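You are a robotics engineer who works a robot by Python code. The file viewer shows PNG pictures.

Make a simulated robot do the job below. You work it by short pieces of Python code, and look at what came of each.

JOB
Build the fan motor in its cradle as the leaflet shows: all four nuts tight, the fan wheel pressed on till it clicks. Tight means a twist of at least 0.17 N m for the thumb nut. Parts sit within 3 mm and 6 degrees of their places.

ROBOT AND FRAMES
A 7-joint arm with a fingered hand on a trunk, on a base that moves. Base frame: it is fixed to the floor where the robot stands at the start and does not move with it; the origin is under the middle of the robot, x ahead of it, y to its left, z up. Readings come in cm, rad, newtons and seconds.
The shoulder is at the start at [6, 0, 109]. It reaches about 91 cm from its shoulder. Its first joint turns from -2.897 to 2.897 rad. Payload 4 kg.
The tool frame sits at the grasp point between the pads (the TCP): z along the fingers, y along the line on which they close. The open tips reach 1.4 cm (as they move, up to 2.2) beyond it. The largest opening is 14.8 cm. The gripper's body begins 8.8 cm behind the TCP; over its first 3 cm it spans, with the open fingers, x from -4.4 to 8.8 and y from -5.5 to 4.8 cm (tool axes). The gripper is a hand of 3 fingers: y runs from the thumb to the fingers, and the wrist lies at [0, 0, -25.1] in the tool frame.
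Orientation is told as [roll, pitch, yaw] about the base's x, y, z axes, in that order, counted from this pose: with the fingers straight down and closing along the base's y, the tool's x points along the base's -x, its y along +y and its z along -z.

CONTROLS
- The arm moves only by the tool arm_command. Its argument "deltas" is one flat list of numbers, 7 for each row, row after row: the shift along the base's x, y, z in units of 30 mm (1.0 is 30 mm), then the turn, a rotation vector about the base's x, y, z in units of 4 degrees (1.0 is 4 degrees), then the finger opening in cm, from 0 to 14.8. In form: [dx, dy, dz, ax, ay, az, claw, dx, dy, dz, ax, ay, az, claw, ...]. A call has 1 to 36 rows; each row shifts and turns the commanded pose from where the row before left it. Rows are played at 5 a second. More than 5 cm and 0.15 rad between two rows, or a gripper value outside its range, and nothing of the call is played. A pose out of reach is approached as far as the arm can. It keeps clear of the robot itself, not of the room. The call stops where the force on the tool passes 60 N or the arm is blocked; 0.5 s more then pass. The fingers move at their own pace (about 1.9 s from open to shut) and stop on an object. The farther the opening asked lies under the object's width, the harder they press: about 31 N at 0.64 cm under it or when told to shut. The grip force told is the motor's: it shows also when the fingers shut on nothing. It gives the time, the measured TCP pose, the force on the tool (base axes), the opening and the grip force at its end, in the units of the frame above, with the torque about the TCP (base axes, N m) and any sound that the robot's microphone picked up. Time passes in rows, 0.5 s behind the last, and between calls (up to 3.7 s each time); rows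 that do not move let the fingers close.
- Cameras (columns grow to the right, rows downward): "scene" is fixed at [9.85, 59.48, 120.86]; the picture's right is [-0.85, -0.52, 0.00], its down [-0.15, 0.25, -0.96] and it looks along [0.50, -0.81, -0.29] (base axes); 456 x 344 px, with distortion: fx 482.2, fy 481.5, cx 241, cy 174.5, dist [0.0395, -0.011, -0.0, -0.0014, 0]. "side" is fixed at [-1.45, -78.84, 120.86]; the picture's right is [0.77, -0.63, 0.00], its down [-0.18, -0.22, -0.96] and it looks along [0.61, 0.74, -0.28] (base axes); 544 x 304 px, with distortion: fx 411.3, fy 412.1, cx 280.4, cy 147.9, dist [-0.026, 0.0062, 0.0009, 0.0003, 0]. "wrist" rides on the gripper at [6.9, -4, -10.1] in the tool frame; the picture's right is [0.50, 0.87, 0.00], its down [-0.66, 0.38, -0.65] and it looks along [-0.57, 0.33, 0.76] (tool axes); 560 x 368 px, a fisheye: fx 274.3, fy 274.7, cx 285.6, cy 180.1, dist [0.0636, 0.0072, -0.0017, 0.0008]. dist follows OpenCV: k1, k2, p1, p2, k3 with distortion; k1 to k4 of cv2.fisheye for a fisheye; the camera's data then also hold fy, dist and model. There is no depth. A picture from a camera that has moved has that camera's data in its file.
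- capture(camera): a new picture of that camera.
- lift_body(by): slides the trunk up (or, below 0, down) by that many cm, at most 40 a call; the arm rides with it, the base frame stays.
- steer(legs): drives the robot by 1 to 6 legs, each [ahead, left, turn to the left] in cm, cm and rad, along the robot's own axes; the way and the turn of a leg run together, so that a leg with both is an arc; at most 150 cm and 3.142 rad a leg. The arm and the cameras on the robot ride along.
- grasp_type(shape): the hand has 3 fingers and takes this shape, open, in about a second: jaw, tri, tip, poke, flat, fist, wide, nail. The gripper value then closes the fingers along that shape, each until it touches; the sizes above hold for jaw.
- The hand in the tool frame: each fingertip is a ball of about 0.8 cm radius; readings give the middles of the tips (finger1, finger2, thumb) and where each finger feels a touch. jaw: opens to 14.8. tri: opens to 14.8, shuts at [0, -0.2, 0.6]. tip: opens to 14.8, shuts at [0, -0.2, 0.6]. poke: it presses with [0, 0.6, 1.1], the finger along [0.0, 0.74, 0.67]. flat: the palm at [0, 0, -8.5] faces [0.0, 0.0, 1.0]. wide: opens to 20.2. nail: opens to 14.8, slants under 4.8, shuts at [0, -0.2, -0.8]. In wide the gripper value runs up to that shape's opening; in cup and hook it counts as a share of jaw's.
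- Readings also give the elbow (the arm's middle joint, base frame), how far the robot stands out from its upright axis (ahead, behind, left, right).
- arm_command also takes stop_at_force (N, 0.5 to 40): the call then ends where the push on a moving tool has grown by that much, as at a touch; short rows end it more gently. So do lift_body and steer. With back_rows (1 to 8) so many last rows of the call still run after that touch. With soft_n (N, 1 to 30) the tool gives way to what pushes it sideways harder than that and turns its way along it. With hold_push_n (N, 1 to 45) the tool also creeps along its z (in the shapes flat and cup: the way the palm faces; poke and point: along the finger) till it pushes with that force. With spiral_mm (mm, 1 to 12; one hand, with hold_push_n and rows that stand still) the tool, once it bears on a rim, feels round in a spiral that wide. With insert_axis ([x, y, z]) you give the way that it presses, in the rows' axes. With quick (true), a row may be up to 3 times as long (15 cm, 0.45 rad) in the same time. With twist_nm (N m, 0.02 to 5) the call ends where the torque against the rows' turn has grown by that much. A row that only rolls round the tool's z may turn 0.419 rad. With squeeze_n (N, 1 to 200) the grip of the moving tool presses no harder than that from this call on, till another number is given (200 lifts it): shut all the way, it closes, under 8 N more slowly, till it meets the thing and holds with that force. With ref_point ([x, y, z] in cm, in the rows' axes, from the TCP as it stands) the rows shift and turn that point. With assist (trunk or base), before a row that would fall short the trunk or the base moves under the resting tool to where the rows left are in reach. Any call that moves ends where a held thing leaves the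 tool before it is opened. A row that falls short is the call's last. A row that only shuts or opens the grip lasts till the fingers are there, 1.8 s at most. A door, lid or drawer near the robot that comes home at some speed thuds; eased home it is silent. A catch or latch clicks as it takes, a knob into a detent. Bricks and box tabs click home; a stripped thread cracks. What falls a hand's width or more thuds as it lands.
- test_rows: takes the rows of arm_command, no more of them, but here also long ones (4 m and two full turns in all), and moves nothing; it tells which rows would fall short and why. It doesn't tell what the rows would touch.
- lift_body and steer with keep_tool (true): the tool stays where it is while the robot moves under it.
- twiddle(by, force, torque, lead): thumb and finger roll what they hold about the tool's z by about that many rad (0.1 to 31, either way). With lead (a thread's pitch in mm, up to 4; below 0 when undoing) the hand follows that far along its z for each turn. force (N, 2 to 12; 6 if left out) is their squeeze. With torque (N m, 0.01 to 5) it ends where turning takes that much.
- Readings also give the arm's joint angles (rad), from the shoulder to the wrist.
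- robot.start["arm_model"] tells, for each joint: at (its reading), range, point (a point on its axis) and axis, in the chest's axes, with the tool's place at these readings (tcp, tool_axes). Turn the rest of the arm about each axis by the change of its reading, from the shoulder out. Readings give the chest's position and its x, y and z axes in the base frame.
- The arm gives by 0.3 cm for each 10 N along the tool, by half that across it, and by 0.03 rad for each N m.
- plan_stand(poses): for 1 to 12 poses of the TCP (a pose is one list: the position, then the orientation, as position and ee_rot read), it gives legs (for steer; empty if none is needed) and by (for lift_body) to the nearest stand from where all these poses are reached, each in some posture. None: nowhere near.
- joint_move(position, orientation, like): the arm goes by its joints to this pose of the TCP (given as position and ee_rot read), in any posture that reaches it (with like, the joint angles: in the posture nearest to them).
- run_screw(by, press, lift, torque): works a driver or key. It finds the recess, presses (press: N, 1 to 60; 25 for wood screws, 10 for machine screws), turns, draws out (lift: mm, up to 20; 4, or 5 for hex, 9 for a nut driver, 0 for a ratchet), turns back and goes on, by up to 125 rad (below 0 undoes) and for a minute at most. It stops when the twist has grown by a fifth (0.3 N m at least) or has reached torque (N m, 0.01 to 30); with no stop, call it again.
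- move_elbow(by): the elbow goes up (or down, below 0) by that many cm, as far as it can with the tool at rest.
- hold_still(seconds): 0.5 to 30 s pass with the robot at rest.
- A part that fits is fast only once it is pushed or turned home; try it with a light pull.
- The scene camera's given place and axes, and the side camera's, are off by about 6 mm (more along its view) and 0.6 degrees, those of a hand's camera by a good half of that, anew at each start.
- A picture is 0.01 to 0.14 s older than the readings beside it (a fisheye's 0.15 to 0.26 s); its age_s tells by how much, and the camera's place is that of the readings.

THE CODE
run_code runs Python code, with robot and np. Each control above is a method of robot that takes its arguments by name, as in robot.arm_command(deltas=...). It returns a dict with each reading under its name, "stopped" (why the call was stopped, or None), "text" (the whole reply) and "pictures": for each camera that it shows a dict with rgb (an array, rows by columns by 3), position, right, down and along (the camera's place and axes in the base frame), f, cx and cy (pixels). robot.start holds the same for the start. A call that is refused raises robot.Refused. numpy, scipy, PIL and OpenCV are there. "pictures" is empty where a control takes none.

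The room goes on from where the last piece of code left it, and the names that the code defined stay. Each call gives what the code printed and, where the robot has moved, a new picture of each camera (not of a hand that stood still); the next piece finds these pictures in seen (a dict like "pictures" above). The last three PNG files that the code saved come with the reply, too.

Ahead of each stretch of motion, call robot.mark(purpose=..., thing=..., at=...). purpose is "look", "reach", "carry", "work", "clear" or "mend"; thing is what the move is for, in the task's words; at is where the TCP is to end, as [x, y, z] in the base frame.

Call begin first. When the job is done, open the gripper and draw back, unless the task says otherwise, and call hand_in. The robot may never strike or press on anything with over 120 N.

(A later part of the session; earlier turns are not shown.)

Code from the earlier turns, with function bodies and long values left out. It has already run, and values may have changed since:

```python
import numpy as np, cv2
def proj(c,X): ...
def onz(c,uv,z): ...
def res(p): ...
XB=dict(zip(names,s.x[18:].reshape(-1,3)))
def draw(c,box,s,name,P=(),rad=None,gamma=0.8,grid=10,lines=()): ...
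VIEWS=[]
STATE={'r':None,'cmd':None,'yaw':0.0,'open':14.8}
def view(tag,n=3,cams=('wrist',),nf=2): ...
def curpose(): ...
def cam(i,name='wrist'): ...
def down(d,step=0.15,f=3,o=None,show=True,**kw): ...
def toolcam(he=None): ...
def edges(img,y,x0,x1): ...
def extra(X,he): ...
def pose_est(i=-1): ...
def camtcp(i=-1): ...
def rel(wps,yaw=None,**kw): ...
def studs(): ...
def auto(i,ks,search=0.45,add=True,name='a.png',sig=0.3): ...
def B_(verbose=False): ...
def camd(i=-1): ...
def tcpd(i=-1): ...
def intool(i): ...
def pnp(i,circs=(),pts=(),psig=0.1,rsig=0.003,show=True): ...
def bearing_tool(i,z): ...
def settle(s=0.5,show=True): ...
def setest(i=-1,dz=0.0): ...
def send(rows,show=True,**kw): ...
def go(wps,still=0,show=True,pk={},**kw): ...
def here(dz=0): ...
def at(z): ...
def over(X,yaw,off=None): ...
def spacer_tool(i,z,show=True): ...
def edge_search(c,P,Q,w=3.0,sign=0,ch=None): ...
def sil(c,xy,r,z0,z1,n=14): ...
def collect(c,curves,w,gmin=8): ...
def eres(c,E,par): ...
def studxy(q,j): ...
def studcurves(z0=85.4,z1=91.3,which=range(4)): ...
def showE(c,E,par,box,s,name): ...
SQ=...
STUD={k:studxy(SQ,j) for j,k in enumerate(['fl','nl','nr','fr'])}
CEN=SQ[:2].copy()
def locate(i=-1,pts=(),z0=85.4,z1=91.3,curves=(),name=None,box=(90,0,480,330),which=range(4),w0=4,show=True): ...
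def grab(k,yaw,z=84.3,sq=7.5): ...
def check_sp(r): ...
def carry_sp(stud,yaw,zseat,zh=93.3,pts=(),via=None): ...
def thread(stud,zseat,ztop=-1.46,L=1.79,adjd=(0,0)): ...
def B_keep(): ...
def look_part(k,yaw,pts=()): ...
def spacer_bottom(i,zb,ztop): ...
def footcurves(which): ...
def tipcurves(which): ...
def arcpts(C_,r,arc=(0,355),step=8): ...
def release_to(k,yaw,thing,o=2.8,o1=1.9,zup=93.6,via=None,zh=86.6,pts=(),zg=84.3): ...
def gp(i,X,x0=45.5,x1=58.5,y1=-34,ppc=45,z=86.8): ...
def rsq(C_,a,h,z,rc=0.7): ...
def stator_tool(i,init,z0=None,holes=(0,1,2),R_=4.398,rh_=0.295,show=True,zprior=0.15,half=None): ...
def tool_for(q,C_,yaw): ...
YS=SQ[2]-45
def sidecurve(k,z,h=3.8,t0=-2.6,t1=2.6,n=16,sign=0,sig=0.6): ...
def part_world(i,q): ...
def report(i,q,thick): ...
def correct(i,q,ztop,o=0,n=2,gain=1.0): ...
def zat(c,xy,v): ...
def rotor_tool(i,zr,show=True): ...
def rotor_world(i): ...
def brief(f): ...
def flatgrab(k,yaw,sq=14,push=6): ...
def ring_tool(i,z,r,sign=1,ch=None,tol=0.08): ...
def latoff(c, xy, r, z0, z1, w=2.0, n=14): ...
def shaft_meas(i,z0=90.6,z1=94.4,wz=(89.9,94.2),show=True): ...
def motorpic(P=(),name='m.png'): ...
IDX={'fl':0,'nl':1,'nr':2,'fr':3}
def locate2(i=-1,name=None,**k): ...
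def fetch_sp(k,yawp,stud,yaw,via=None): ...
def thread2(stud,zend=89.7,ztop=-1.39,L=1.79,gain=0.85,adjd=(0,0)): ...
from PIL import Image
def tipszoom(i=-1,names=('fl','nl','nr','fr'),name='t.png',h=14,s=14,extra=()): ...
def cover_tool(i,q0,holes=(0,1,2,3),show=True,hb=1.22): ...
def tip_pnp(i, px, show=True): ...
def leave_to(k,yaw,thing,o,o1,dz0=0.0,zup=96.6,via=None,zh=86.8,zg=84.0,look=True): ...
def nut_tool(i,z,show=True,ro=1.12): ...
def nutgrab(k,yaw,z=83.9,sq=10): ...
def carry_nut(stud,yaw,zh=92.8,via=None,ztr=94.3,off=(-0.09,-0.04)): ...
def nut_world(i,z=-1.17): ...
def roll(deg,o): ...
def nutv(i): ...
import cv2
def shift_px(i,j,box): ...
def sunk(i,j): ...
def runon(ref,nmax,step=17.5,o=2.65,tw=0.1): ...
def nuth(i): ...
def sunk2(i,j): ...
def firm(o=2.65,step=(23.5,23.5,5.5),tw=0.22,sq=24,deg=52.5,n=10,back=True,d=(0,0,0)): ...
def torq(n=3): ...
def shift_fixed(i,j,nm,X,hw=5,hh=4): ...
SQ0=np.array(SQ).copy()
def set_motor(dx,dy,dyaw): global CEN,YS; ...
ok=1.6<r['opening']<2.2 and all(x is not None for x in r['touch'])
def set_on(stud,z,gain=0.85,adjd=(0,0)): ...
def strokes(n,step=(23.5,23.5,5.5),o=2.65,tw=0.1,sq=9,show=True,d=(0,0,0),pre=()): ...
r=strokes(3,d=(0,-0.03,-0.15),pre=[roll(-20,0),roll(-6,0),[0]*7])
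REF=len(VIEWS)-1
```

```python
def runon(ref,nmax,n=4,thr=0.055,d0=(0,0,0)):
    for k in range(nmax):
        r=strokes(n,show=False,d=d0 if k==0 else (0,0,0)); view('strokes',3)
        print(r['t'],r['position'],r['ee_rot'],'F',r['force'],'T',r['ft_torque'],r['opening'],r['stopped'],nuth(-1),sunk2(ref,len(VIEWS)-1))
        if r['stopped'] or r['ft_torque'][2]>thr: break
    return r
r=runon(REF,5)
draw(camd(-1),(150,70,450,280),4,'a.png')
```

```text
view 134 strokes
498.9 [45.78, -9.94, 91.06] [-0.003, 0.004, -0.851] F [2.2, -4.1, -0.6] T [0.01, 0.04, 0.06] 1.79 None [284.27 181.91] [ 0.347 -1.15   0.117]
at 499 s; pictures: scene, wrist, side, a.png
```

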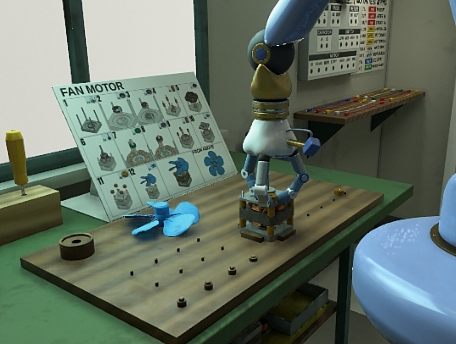

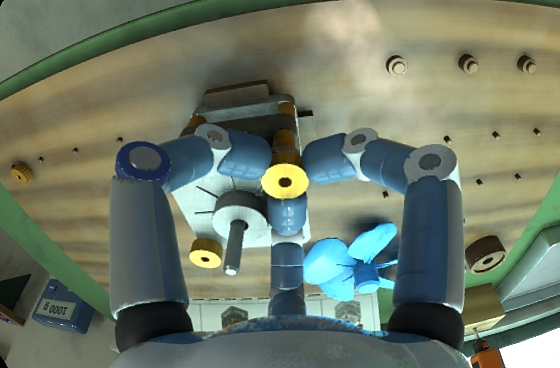

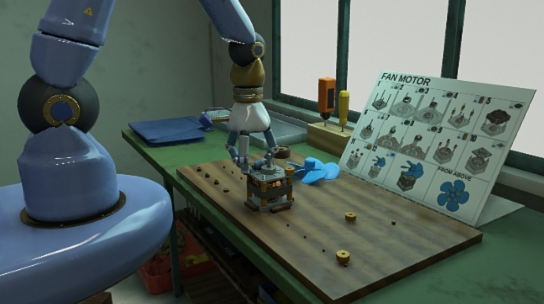

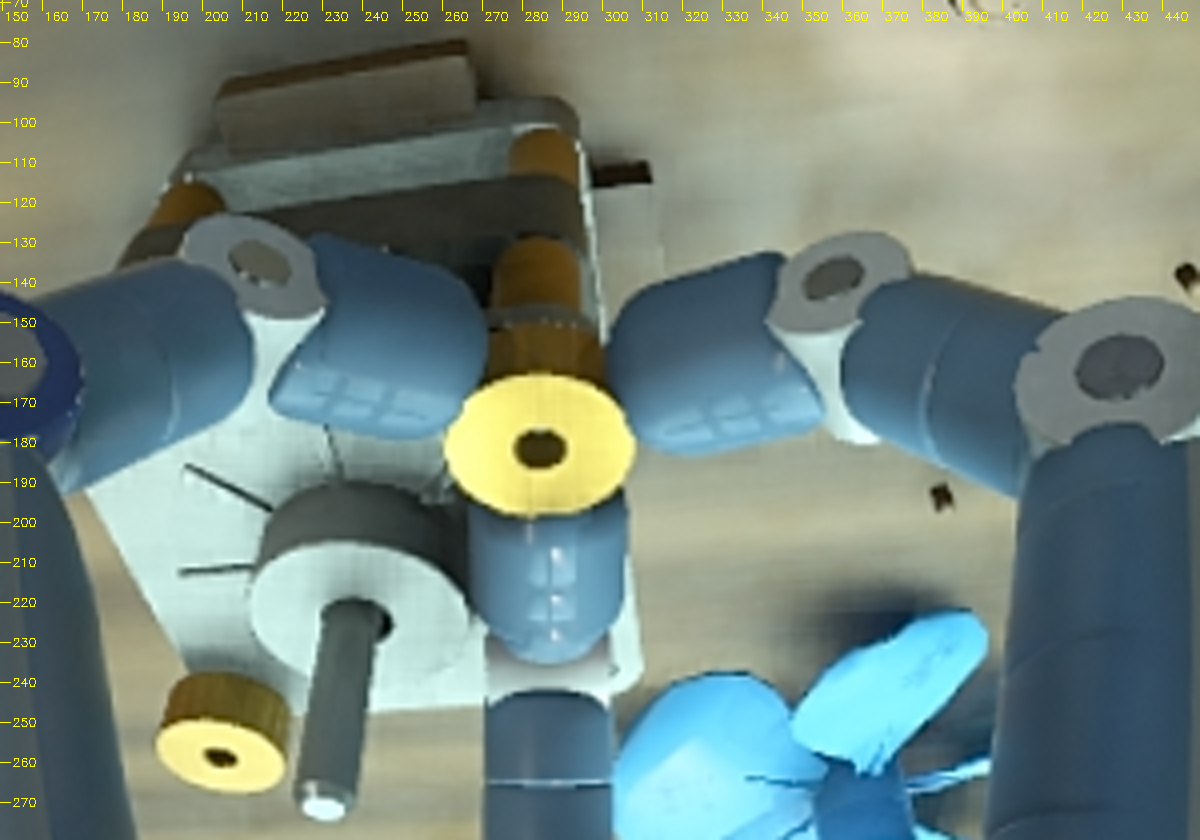

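```python
r=runon(REF,4,thr=0.075,d0=(0.04,-0.08,0))
draw(camd(-1),(150,70,450,280),4,'a.png')
view('x',3,cams=('wrist','side','scene'))
motorpic([[*STUD['nl'],z] for z in(90.79,92.09)])
```

```text
view 135 strokes
511.7 [45.79, -9.97, 91.02] [-0.002, -0.002, -0.851] F [0.1, -1.0, -0.4] T [-0.02, -0.01, 0.02] 1.62 None [285.29 181.72] [-0.768 -1.34   0.028]
view 136 strokes
518.9 [45.73, -9.99, 90.86] [0.0, 0.0, -0.851] F [0.3, -1.1, 0.0] T [-0.02, 0.01, -0.03] 2.47 stopped in row 19: the torque grew by the amount asked; the commanded pose is now the measured one [285.95 181.18] [-0.7   -1.88   0.074]
view 137 x
at 519 s; pictures: scene, wrist, side, a.png, m.png
```

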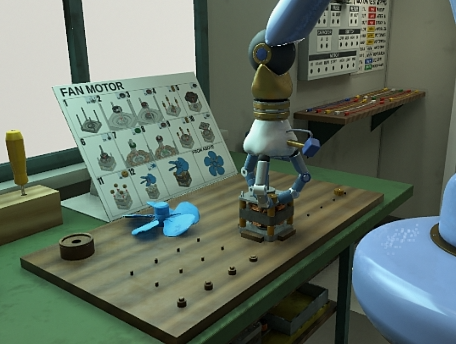

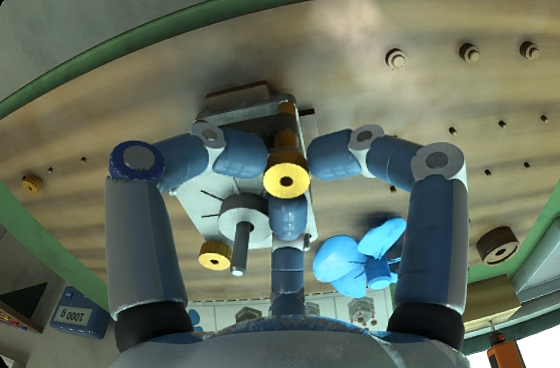

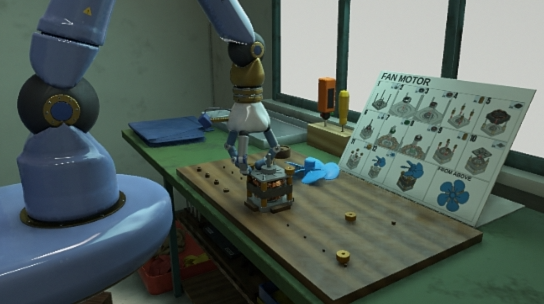

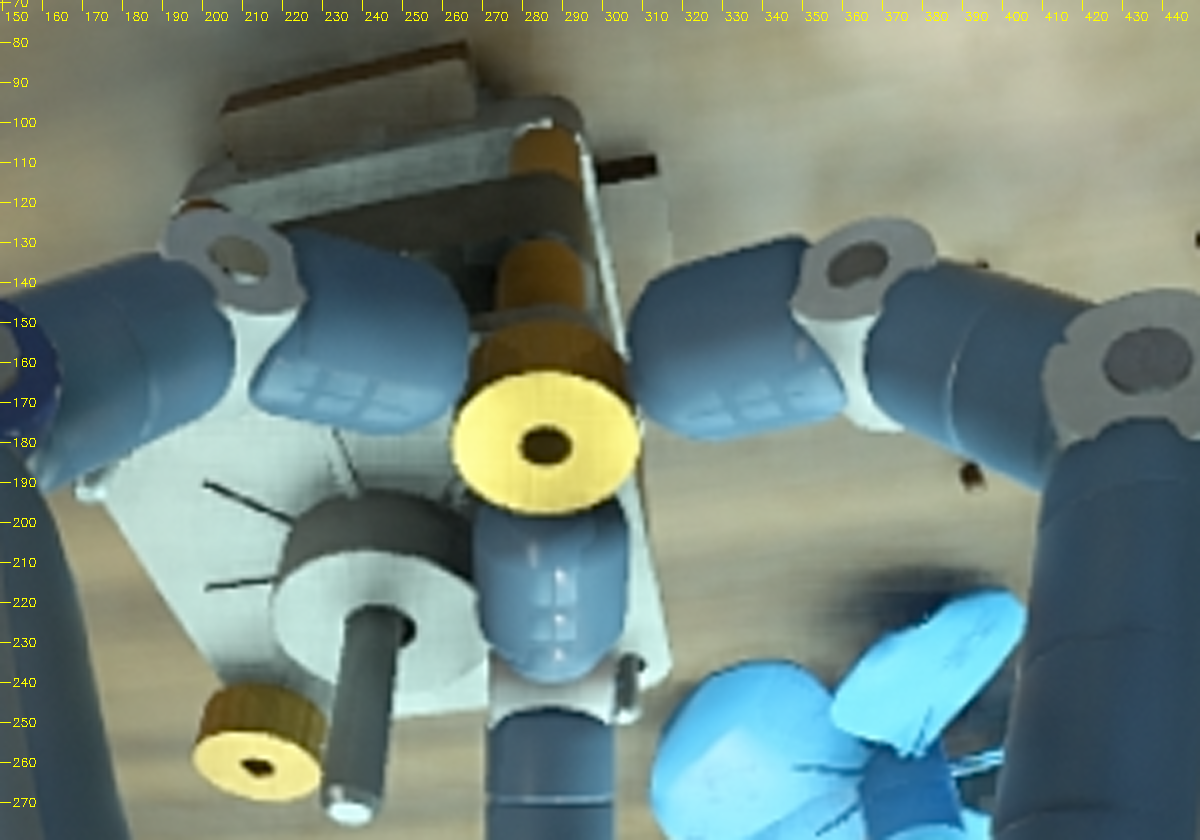

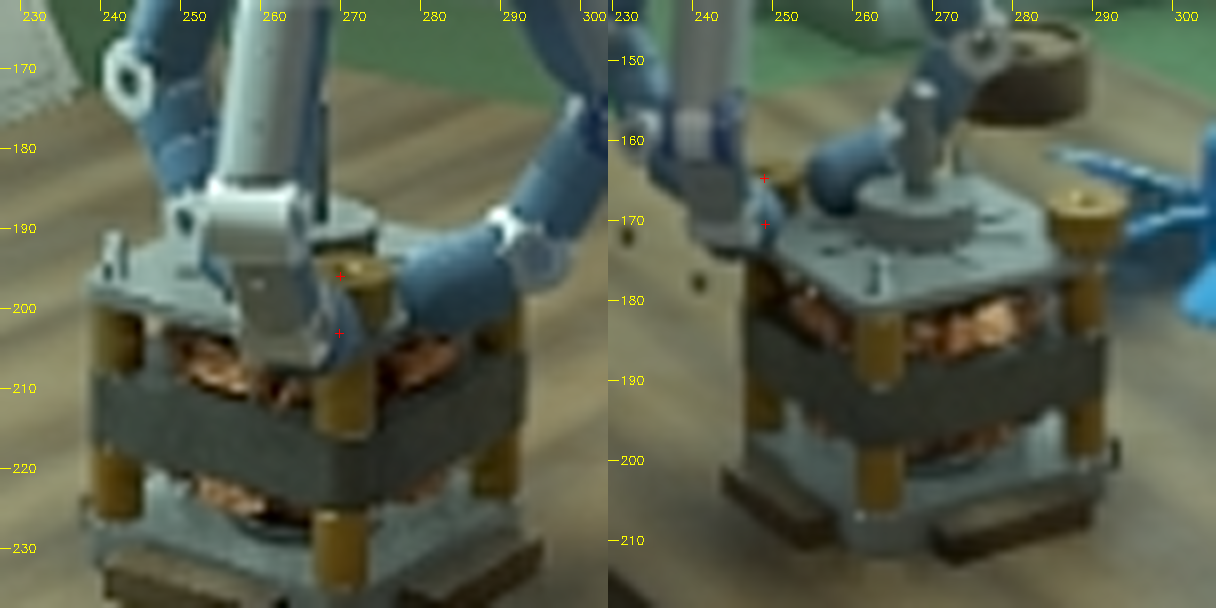

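```python
ST_=(23,21,5)
def strokes(n,step=ST_,o=2.6,tw=0.1,sq=9,show=True,d=(0,0,0),pre=(),extra=0):
    one=[[0,0,0,0,0,0,o]]+[roll(s,o) for s in step]+[[0]*7]+[roll(-s,0) for s in step]+[[0]*7]
    rows=[list(x) for x in one*n]
    rows[3][:3]=[x/3 for x in d]; rows[3][5]+=extra/4
    return send([list(x) for x in pre]+rows,show,twist_nm=tw,squeeze_n=sq)
r=strokes(4,d=(0,-0.02,0.08),extra=2.5,o=2.6); view('strokes',3); REF=len(VIEWS)-1; print(nuth(-1))
if not r['stopped'] and r['ft_torque'][2]<0.06:
    r=runon(REF,2,thr=0.06)
draw(camd(-1),(150,70,450,280),4,'a.png')
view('x',3,cams=('wrist','side','scene'))
motorpic([[*STUD['nl'],z] for z in(90.79,92.09)])
```

```text
t: 530.5 | position: [45.74, -10.03, 90.84] | ee_rot: [-0.004, 0.002, -0.815] | force: [0.3, -0.3, -0.1] | ft_torque: [0.05, 0.03, -0.02] | opening: 1.81 | gripper_force: 6.4 | shape: nail | fingertips: [[1.44, 0.87, -0.86], [-1.47, 0.78, -0.83], [0.0, -1.67, -0.79]] | touch: [[1.03, 0.49, -0.78], [-0.93, 0.43, -0.81], [0.08, -1.16, -0.77]] | joints allow a turn about the tool's z of: [4.887, -3.316]
view 138 strokes
[286.98 181.56]
view 139 strokes
542.9 [45.8, -9.98, 91.13] [-0.003, 0.001, -0.807] F [-0.3, 0.9, -0.7] T [0.01, 0.04, 0.06] 1.77 None [287.19 179.09] [-1.312 -2.47   0.061]
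view 140 strokes
555.8 [45.78, -9.96, 91.08] [-0.001, 0.001, -0.809] F [1.1, -1.0, -0.2] T [-0.01, -0.01, 0.04] 1.86 None [287.25 180.3 ] [-0.395 -1.26   0.057]
view 141 x
at 556 s; pictures: scene, wrist, side, a.png, m.png
```

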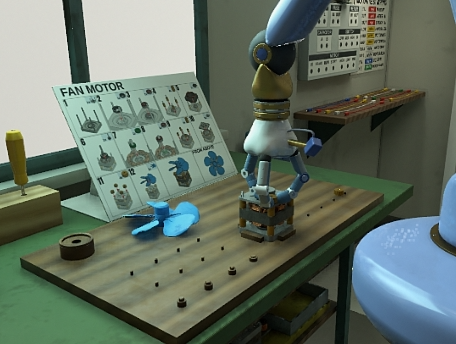

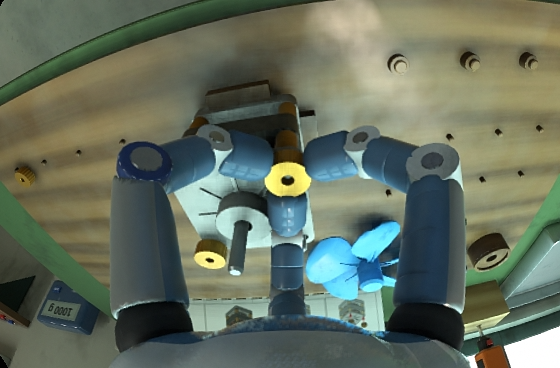

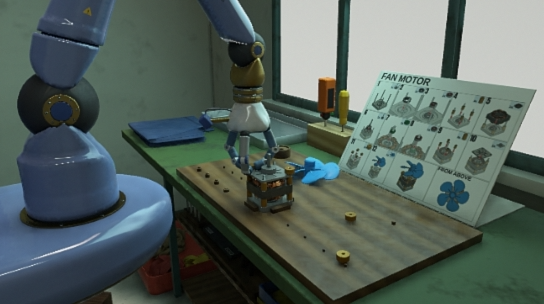

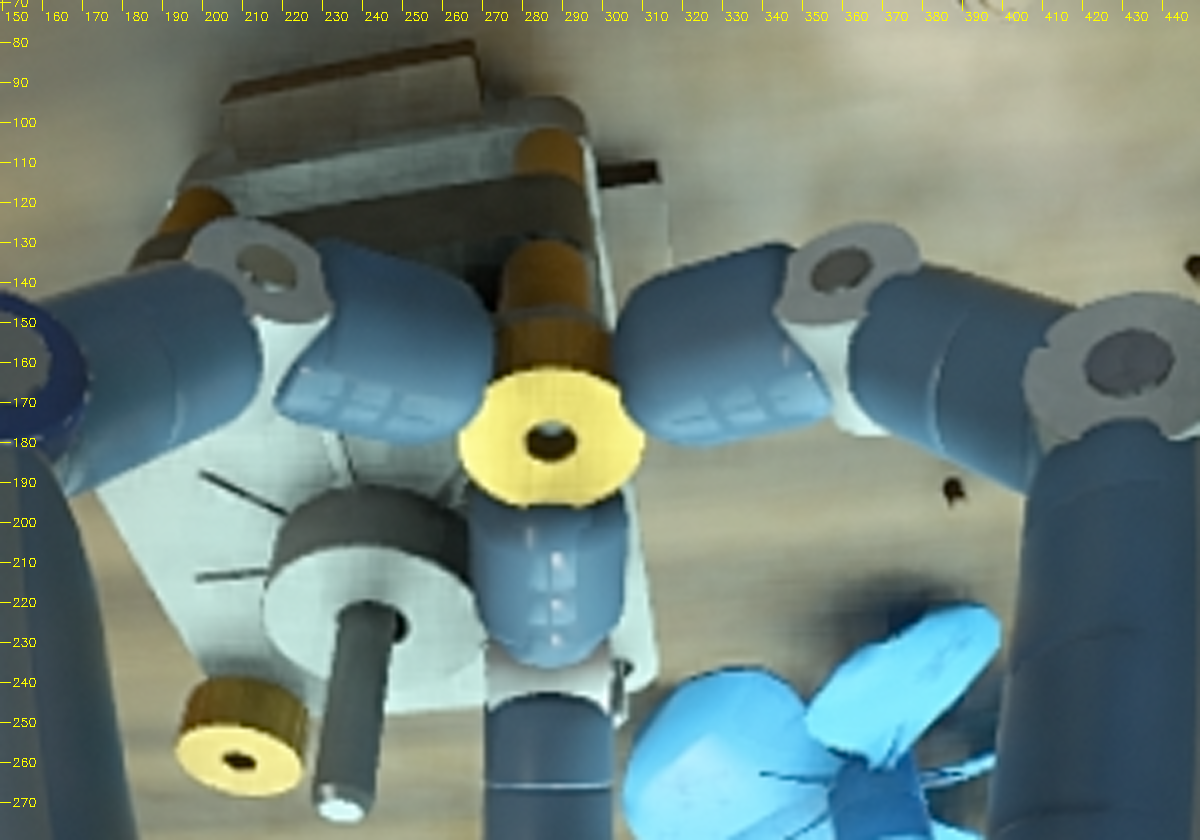

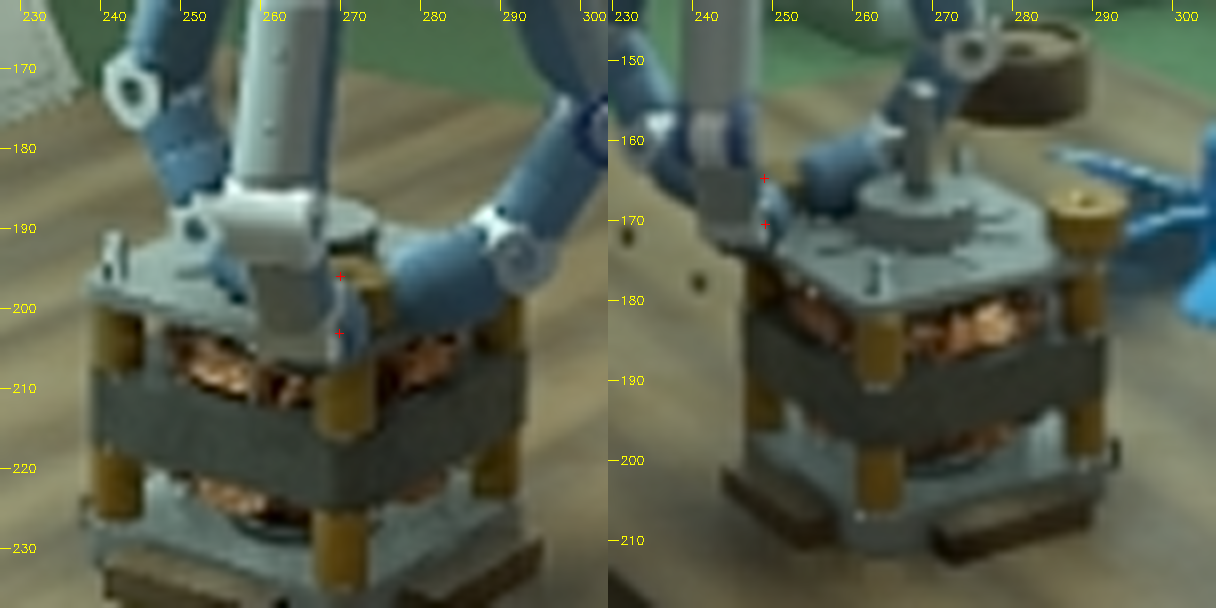

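```python
def holes(idx,name='h.png'):
    ims=[]
    for i in idx:
        t=intool(i); u=nuth(i)
        im=VIEWS[i]['wrist']['rgb']; M=np.array([[10,0,100-10*u[0]+4.5],[0,10,90-10*u[1]+4.5]])
        a=cv2.warpAffine(im,M,(200,180),flags=cv2.INTER_CUBIC); a=np.ascontiguousarray(a); cv2.putText(a,str(i),(3,14),0,0.5,(255,0,0),1); ims.append(a)
    while len(ims)%7: ims.append(ims[0]*0)
    Image.fromarray(np.concatenate([np.concatenate(ims[k:k+7],1) for k in range(0,len(ims),7)],0)).save(name)
holes([114,115,116,117,118,119,120,121,122,124,125,126,127,128,132,133,134,135,136,138,139,140])
```

```text
Traceback (most recent call last):
  File "code148", line 9, in <module>
    holes([114,115,116,117,118,119,120,121,122,124,125,126,127,128,132,133,134,135,136,138,139,140])
    ~~~~~^^^^^^^^^^^^^^^^^^^^^^^^^^^^^^^^^^^^^^^^^^^^^^^^^^^^^^^^^^^^^^^^^^^^^^^^^^^^^^^^^^^^^^^^^^^
  File "code148", line 8, in holes
    Image.fromarray(np.concatenate([np.concatenate(ims[k:k+7],1) for k in range(0,len(ims),7)],0)).save(name)
    ~~~~~~~~~~~~~~~^^^^^^^^^^^^^^^^^^^^^^^^^^^^^^^^^^^^^^^^^^^^^^^^^^^^^^^^^^^^^^^^^^^^^^^^^^^^^^^
TypeError: Cannot handle this data type: (1, 1, 3), <f4
at 556 s; pictures: none, as the robot has not moved
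```

```python
def holes(idx,name='h.png'):
    ims=[]
    for i in idx:
        u=nuth(i)
        im=VIEWS[i]['wrist']['rgb']; M=np.array([[10,0,100-10*u[0]+4.5],[0,10,90-10*u[1]+4.5]])
        a=np.clip(cv2.warpAffine(im,M,(200,180),flags=cv2.INTER_CUBIC),0,255).astype(np.uint8).copy(); cv2.putText(a,str(i),(3,14),0,0.5,(255,0,0),1); ims.append(a)
    while len(ims)%7: ims.append(ims[0]*0)
    Image.fromarray(np.concatenate([np.concatenate(ims[k:k+7],1) for k in range(0,len(ims),7)],0)).save(name)
holes([114,115,116,117,118,119,120,121,122,124,125,126,127,128,133,134,135,136,138,139,140])
```

```text
at 556 s; pictures: h.png
```

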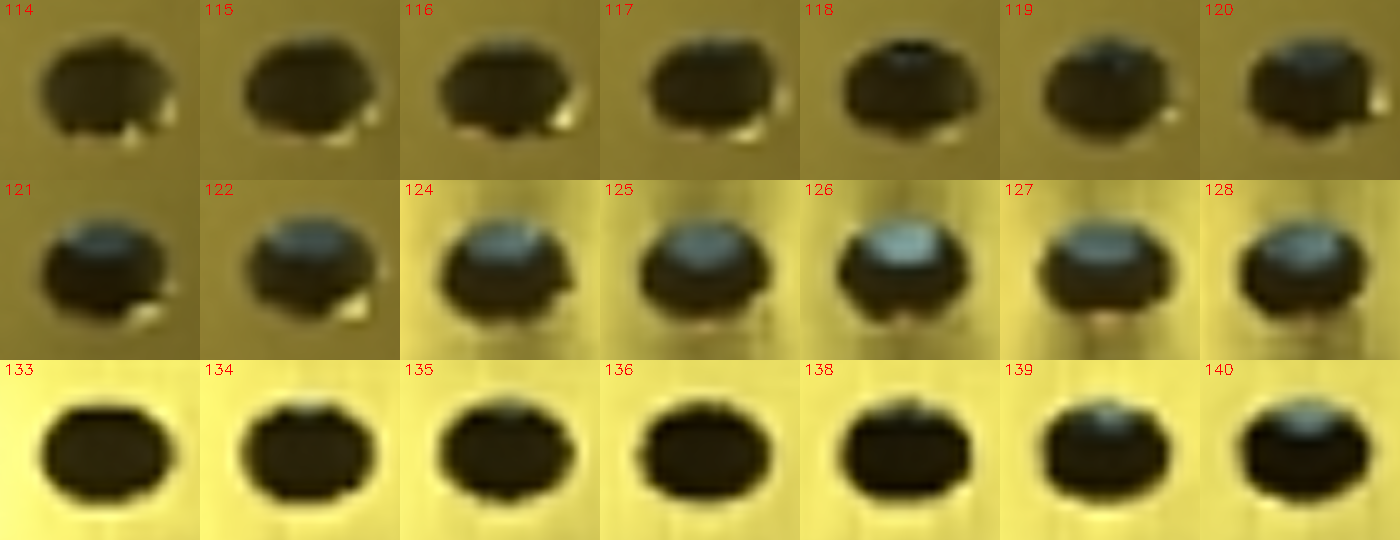

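```python
for k in range(3):
    r=strokes(4,sq=20,tw=0.12,show=False); view('strokes',3)
    print(r['t'],r['position'],r['ee_rot'],'F',r['force'],'T',r['ft_torque'],r['opening'],r['stopped'])
    if r['stopped'] or r['ft_torque'][2]>0.08: break
holes([125,128,140]+list(range(142,len(VIEWS))))
draw(camd(-1),(150,70,450,280),4,'a.png')
```

```text
view 142 strokes
568.2 [45.84, -10.07, 90.91] [0.002, 0.002, -0.813] F [0.1, -3.2, 0.3] T [0.02, 0.0, 0.01] 1.74 None
view 143 strokes
580.7 [45.85, -9.99, 90.98] [-0.004, 0.002, -0.812] F [-2.2, -1.1, -0.3] T [-0.02, 0.01, 0.09] 1.69 None
at 581 s; pictures: scene, wrist, side, h.png, a.png
```

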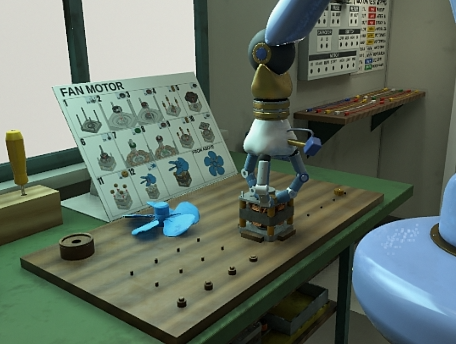

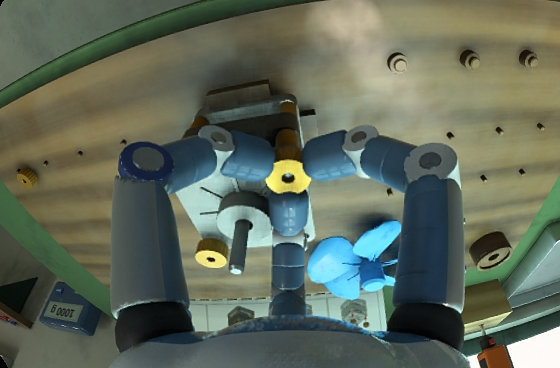

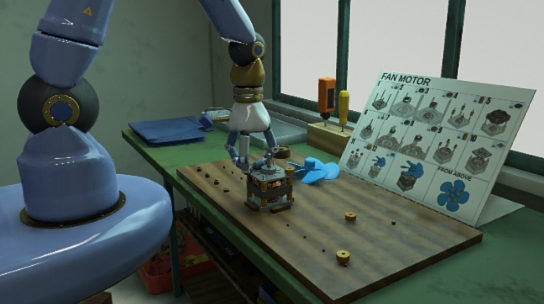

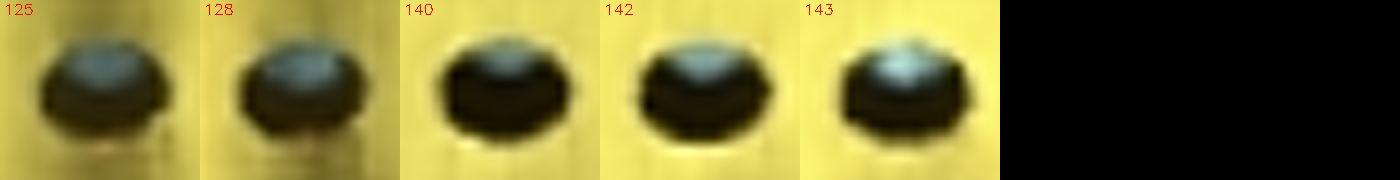

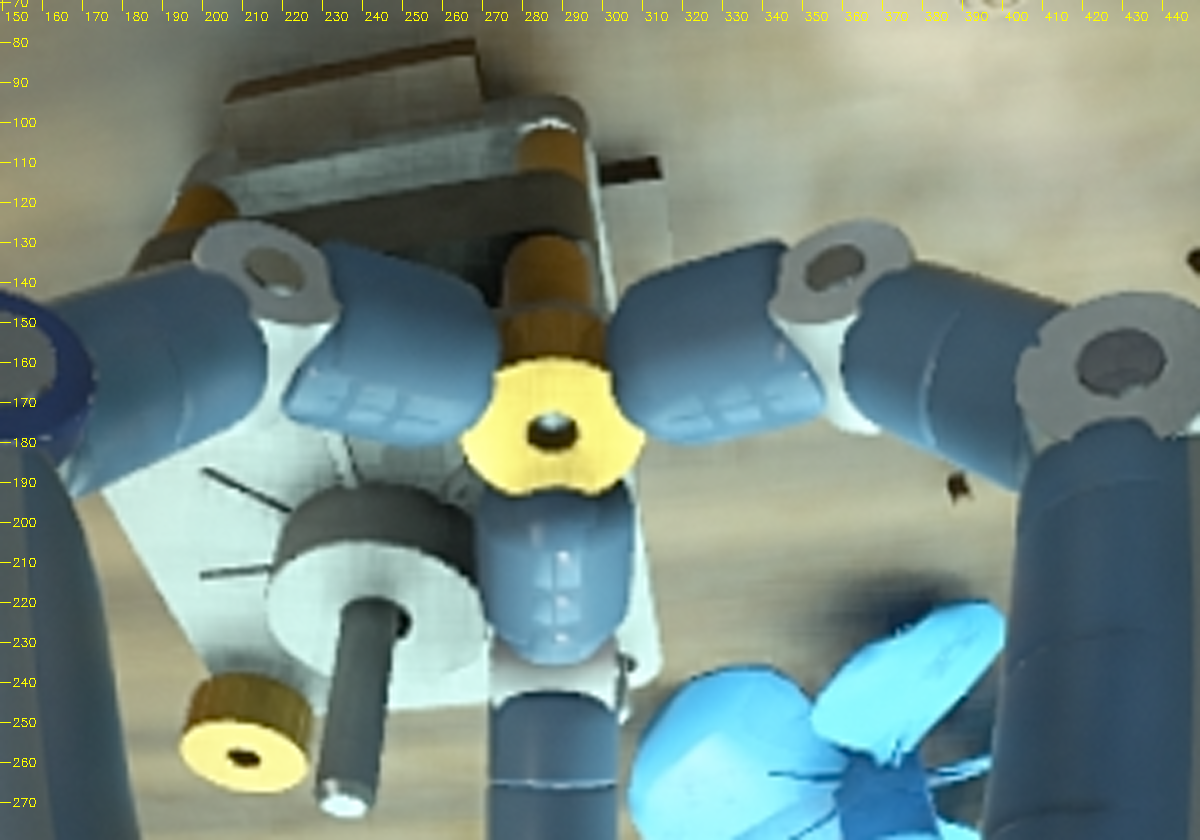

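```python
def tighten(nmax=3,goal=0.235,d0=(0,0,0)):
    last=None
    for k in range(nmax):
        step=ST_ if (last is None or last<0.17) else (23,15)
        r=firm(o=2.6,step=step,deg=sum(step),sq=31,tw=0.26,n=9,d=d0 if k==0 else (0,0,0))
        last=r['ft_torque'][2]
        if last>0.19: last=(last+2*torq(2)[2])/3
        print('torque',last)
        if last>=goal or r['stopped']: break
    return last
tq=tighten(d0=(-0.03,-0.03,-0.02))
draw(camd(-1),(150,70,450,280),4,'a.png')
```

```text
t: 585.8 | position: [45.61, -10.02, 90.87] | ee_rot: [-0.005, 0.0, -0.806] | force: [-0.3, -0.9, 1.2] | ft_torque: [0.01, -0.01, 0.13] | opening: 1.73 | gripper_force: 31.1 | shape: nail | fingertips: [[1.54, 0.65, -0.91], [-1.32, 0.88, -0.9], [-0.07, -1.6, -0.93]] | touch: [[0.99, 0.69, -0.37], [-0.9, 0.46, -0.51], [0.03, -1.06, -0.5]] | joints allow a turn about the tool's z of: [4.887, -3.316]
view 144 firm
torque 0.13
t: 591.1 | position: [45.87, -10.09, 91.04] | ee_rot: [-0.002, 0.003, -0.8] | force: [-1.1, -1.0, -0.2] | ft_torque: [-0.01, 0.06, 0.16] | opening: 1.71 | gripper_force: 31.2 | shape: nail | fingertips: [[1.52, 0.64, -0.87], [-1.27, 0.77, -0.96], [-0.07, -1.6, -0.93]] | touch: [[0.99, 0.59, -0.35], [-0.82, 0.47, -0.44], [0.14, -1.11, -0.54]] | joints allow a turn about the tool's z of: [4.887, -3.316]
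view 145 firm
torque 0.16
t: 597.2 | position: [45.76, -10.11, 90.88] | ee_rot: [-0.001, 0.003, -0.802] | force: [0.9, -2.2, -3.1] | ft_torque: [-0.01, -0.02, 0.23] | opening: 1.58 | gripper_force: 31.2 | shape: nail | fingertips: [[1.4, 0.43, -0.98], [-1.18, 1.13, -0.87], [0.0, -1.52, -0.97]] | touch: [[1.09, 0.33, -0.73], [-0.76, 0.82, -0.94], [0.14, -1.03, -0.9]] | joints allow a turn about the tool's z of: [4.887, -3.316]
view 146 firm
t 598.2 torques [[-0.02, 0.02, 0.18], [-0.07, -0.03, 0.2]] mean force [-0.4, -0.99, -2.29] touch [[0.93, 0.66, -0.8], [-0.94, 0.61, -0.93], [0.08, -0.95, -0.93]]
torque 0.20333333333333334
at 598 s; pictures: scene, wrist, side, a.png
```

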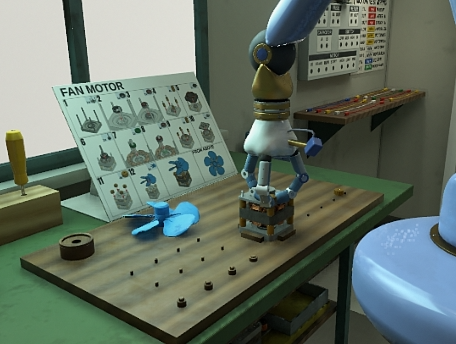

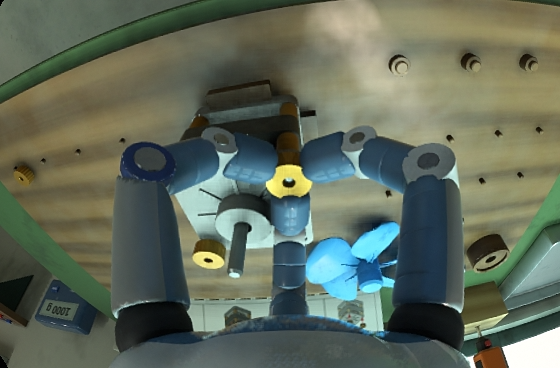

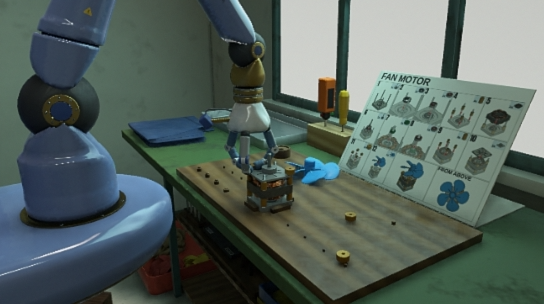

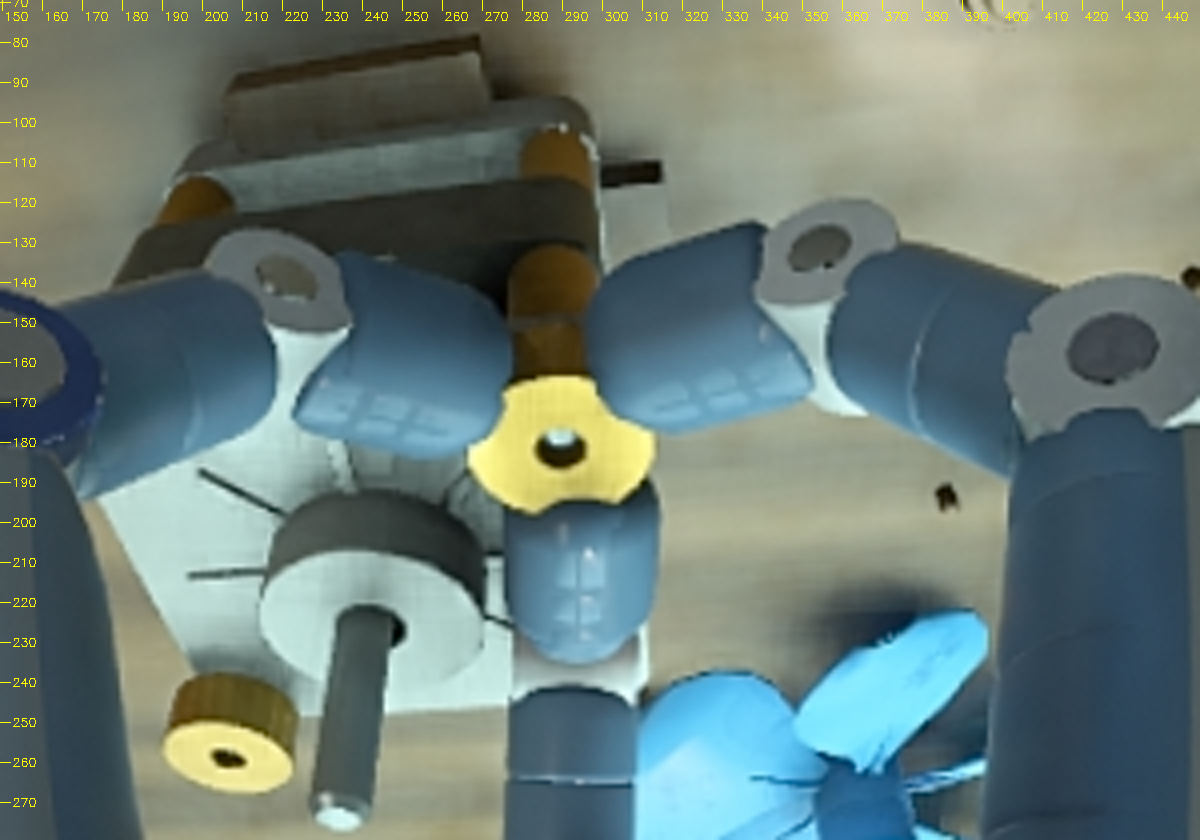

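```python
view('x',4,cams=('wrist','side','scene'))
motorpic([[*STUD['nl'],z] for z in(90.79,92.09)])
def blink(i,j,name='d.png'):
    ims=[]
    for nm in('scene','side'):
        c=cam(j,nm);u=proj(c,np.array([[*CEN,95.05]]))[0]; x0,y0=int(u[0])-38,int(u[1])-10
        A=VIEWS[i][nm]['rgb'].astype(float).mean(2)[y0:y0+80,x0:x0+76];B=VIEWS[j][nm]['rgb'].astype(float).mean(2)[y0:y0+80,x0:x0+76]
        ims.append(cv2.resize(np.clip(np.dstack([A,B,B])*1.3,0,255).astype(np.uint8),None,fx=8,fy=8,interpolation=cv2.INTER_CUBIC))
    Image.fromarray(np.concatenate(ims,1)).save(name)
blink(129,len(VIEWS)-1)
```

```text
view 147 x
at 598 s; pictures: m.png, d.png
```

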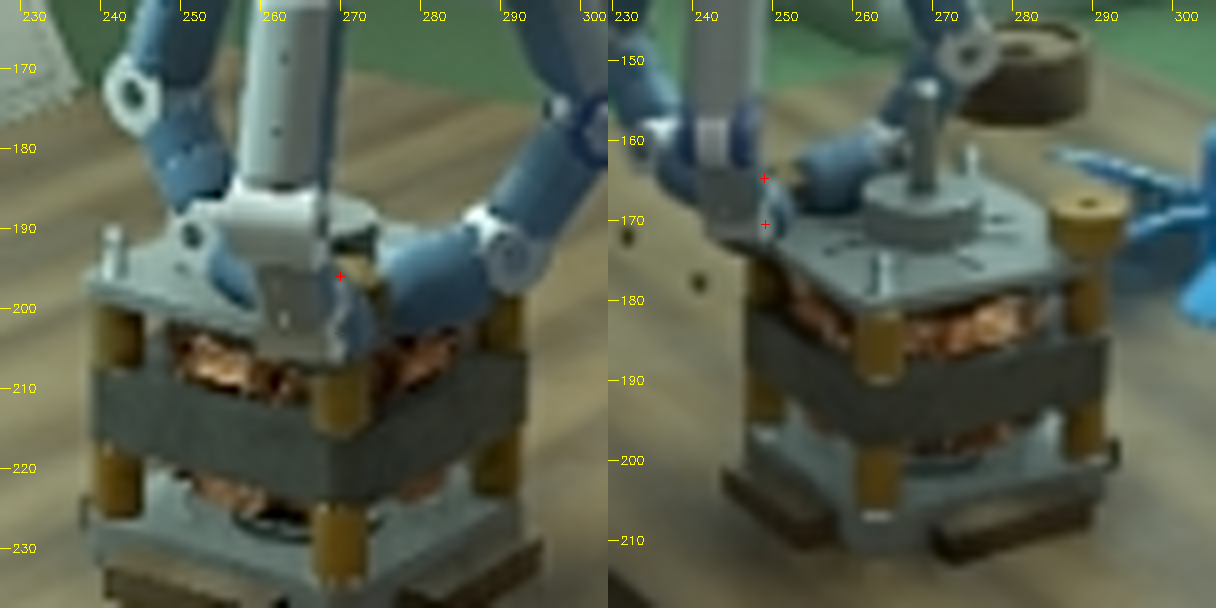

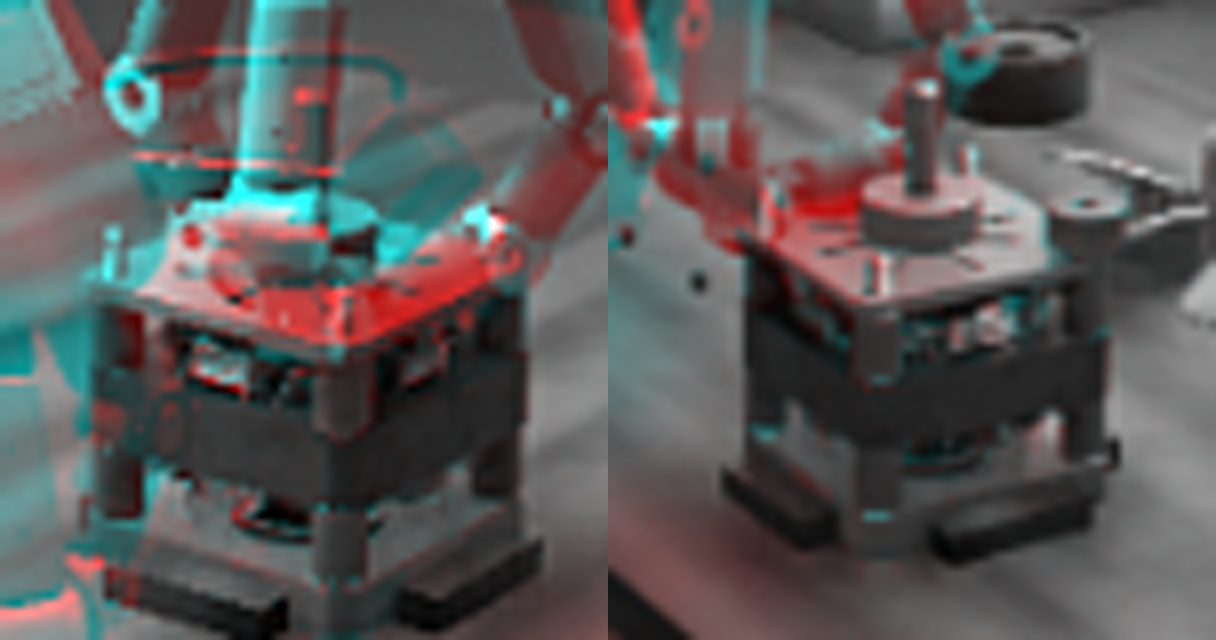

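```python
r=firm(o=2.6,step=ST_,deg=49,sq=31,tw=0.26,n=11,d=(0,0,-0.07))
print(torq(2))
draw(camd(-1),(150,70,450,280),4,'a.png')
```

```text
t: 604.7 | position: [45.91, -10.01, 91.13] | ee_rot: [-0.003, 0.002, -0.519] | force: [-0.4, 0.8, 0.7] | ft_torque: [0.02, 0.03, 0.21] | opening: 1.8 | gripper_force: 30.3 | shape: nail | fingertips: [[1.67, 0.62, -0.91], [-1.13, 0.89, -0.88], [0.0, -1.64, -0.92]] | touch: [[1.15, 0.46, -0.51], [-0.73, 0.58, -0.53], [0.01, -1.12, -0.61]] | joints allow a turn about the tool's z of: [5.061, -2.967] | stopped in row 8: the torque grew by the amount asked; the commanded pose is now the measured one
view 148 firm
t 605.7 torques [[0.01, 0.02, 0.27], [0.01, -0.03, 0.26]] mean force [-0.76, 0.36, 0.31] touch [[1.06, 0.43, -0.56], [-0.65, 0.62, -0.44], [-0.04, -1.1, -0.68]]
[ 0.01  -0.005  0.265]
at 606 s; pictures: scene, wrist, side, a.png
```

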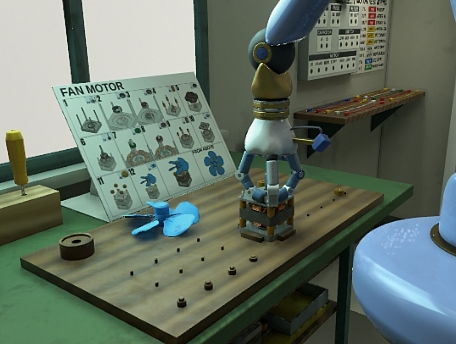

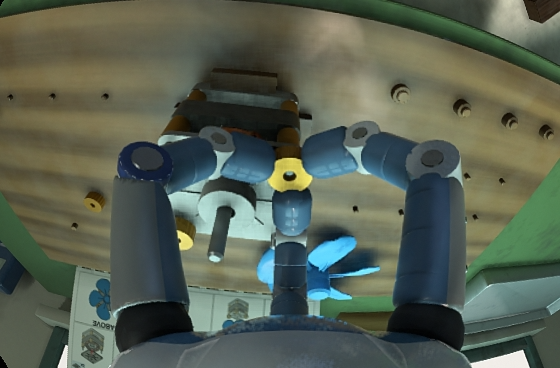

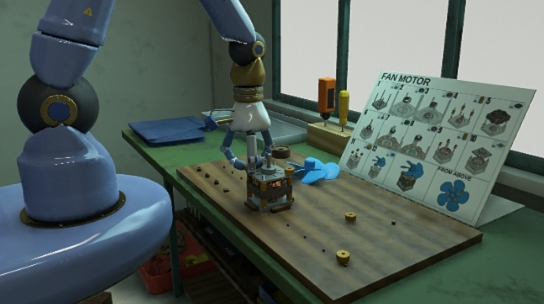

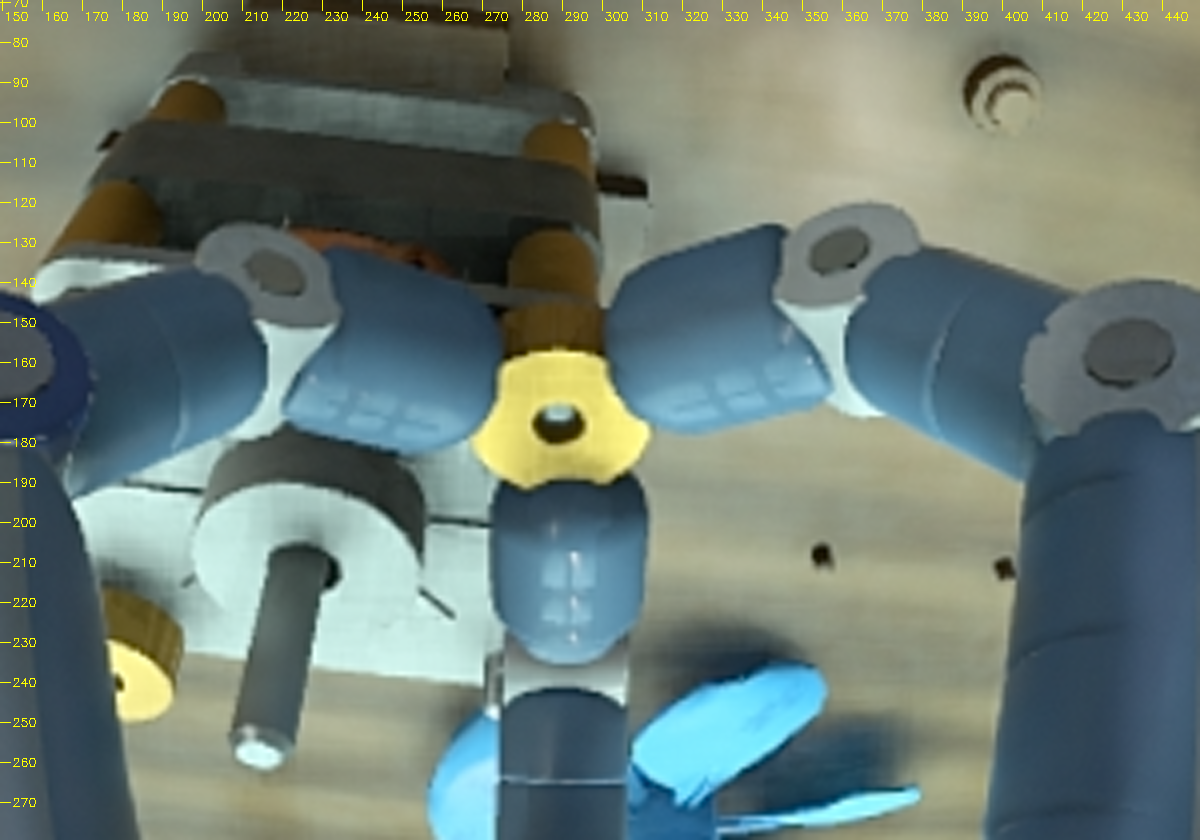

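```python
t=intool(122)
def onx(t,uv,x):
    a=onz(t,uv,0.0); o=np.array(t['position']); d=a-o; return o+d*(x-o[0])/d[0]
for nm,uv in(('distal joint open',(207,133.5)),('closed',(217,137))):
    for x in(0.7,0.8,0.9): print(nm,x,onx(t,uv,x).round(2))
for x in (0.9,1.1): print('mid joint',onx(t,(137,160),x).round(2))
for uv in((190,128),(198,142),(222,142),(205,121)): print(uv,onx(t,uv,0.8).round(2))
c=cam(132,'scene');u=proj(c,np.array([[*STUD['nl'],92]]))[0]
draw(c,(225,160,305,215),14,'a.png')
```

```text
distal joint open 0.7 [ 0.7  -4.14 -1.53]
distal joint open 0.8 [ 0.8  -4.14 -1.68]
distal joint open 0.9 [ 0.9  -4.14 -1.82]
closed 0.7 [ 0.7  -3.71 -1.47]
closed 0.8 [ 0.8  -3.72 -1.62]
closed 0.9 [ 0.9  -3.72 -1.76]
mid joint [ 0.9  -5.83 -4.61]
mid joint [ 1.1  -5.78 -4.81]
(190, 128) [ 0.8  -4.83 -1.81]
(198, 142) [ 0.8  -4.32 -2.42]
(222, 142) [ 0.8  -3.46 -1.79]
(205, 121) [ 0.8  -4.42 -0.91]
at 606 s; pictures: a.png
```

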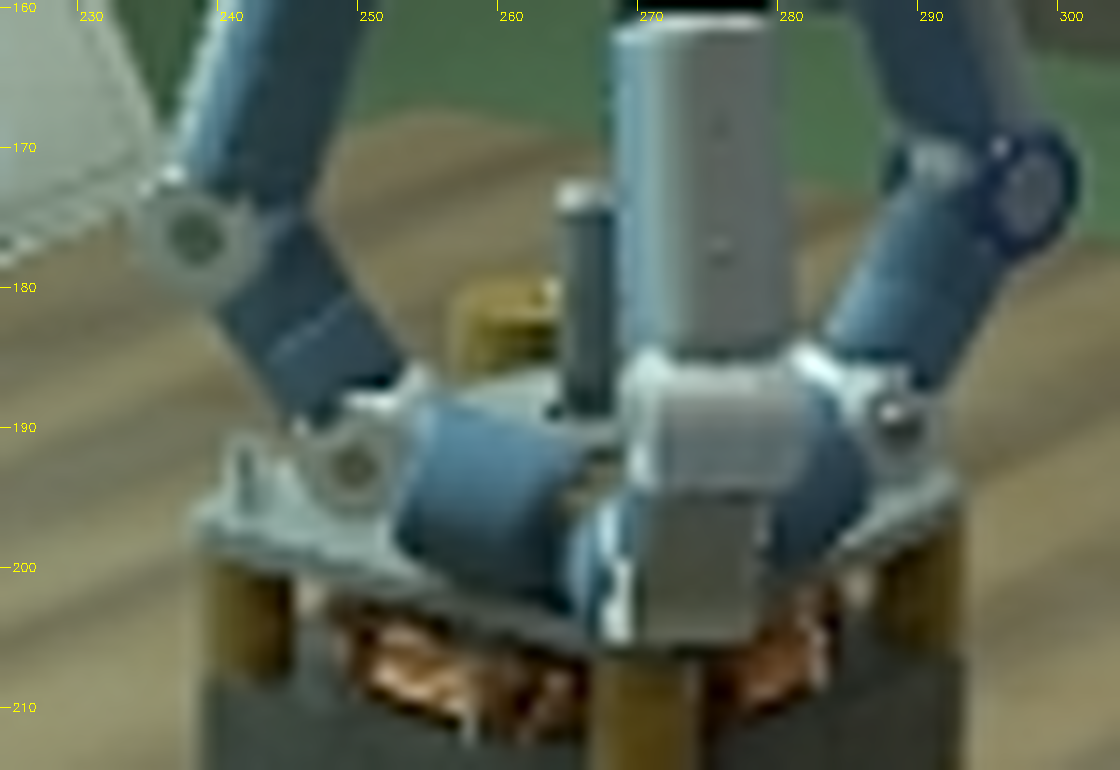

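```python
p,R=curpose(); STATE['est']=(np.array([45.82,-10.0,91.02]),R)
leave_to('nut4',12,'thumb nut',3.5,2.6,zup=96.2,zh=86.8,via=[44.6,-27,96.2])
draw(camd(-1),(200,70,370,220),6,'a.png',P=[XB['nut4']])
motorpic([[*STUD[k],91.79] for k in STUD])
blink(109,len(VIEWS)-1)
```

```text
t: 611.1 | position: [43.93, -39.26, 86.94] | ee_rot: [-0.004, 0.003, 0.205] | force: [-0.8, -0.3, 0.4] | mean force: [0.15, -0.32, 0.26] | ft_torque: [-0.05, 0.01, -0.01] | opening: 3.38 | gripper_force: 0.1 | shape: nail | fingertips: [[2.19, 1.17, -0.66], [-2.23, 1.28, -0.84], [-0.01, -2.56, -0.83]] | joints allow a turn about the tool's z of: [6.283, -1.396]
rows 19 err [ 0.07 -0.09  0.14] rot err deg [-0.26  0.12 -0.25]
view 149 above nut4
locate 149 [ 0.119 -0.053  0.005 -0.    -0.001 -0.   ] n 0 med None [array([-0.,  0.])] tcp [ 43.991 -39.392  86.867] tilt [-0.001 -0.006]
part [ 43.884 -39.11   85.097] 0.30689210906784603 [-0.055 -0.012  0.   ]
off [-0.185  0.215]
at 611 s; pictures: scene, wrist, side, a.png, m.png, d.png
```

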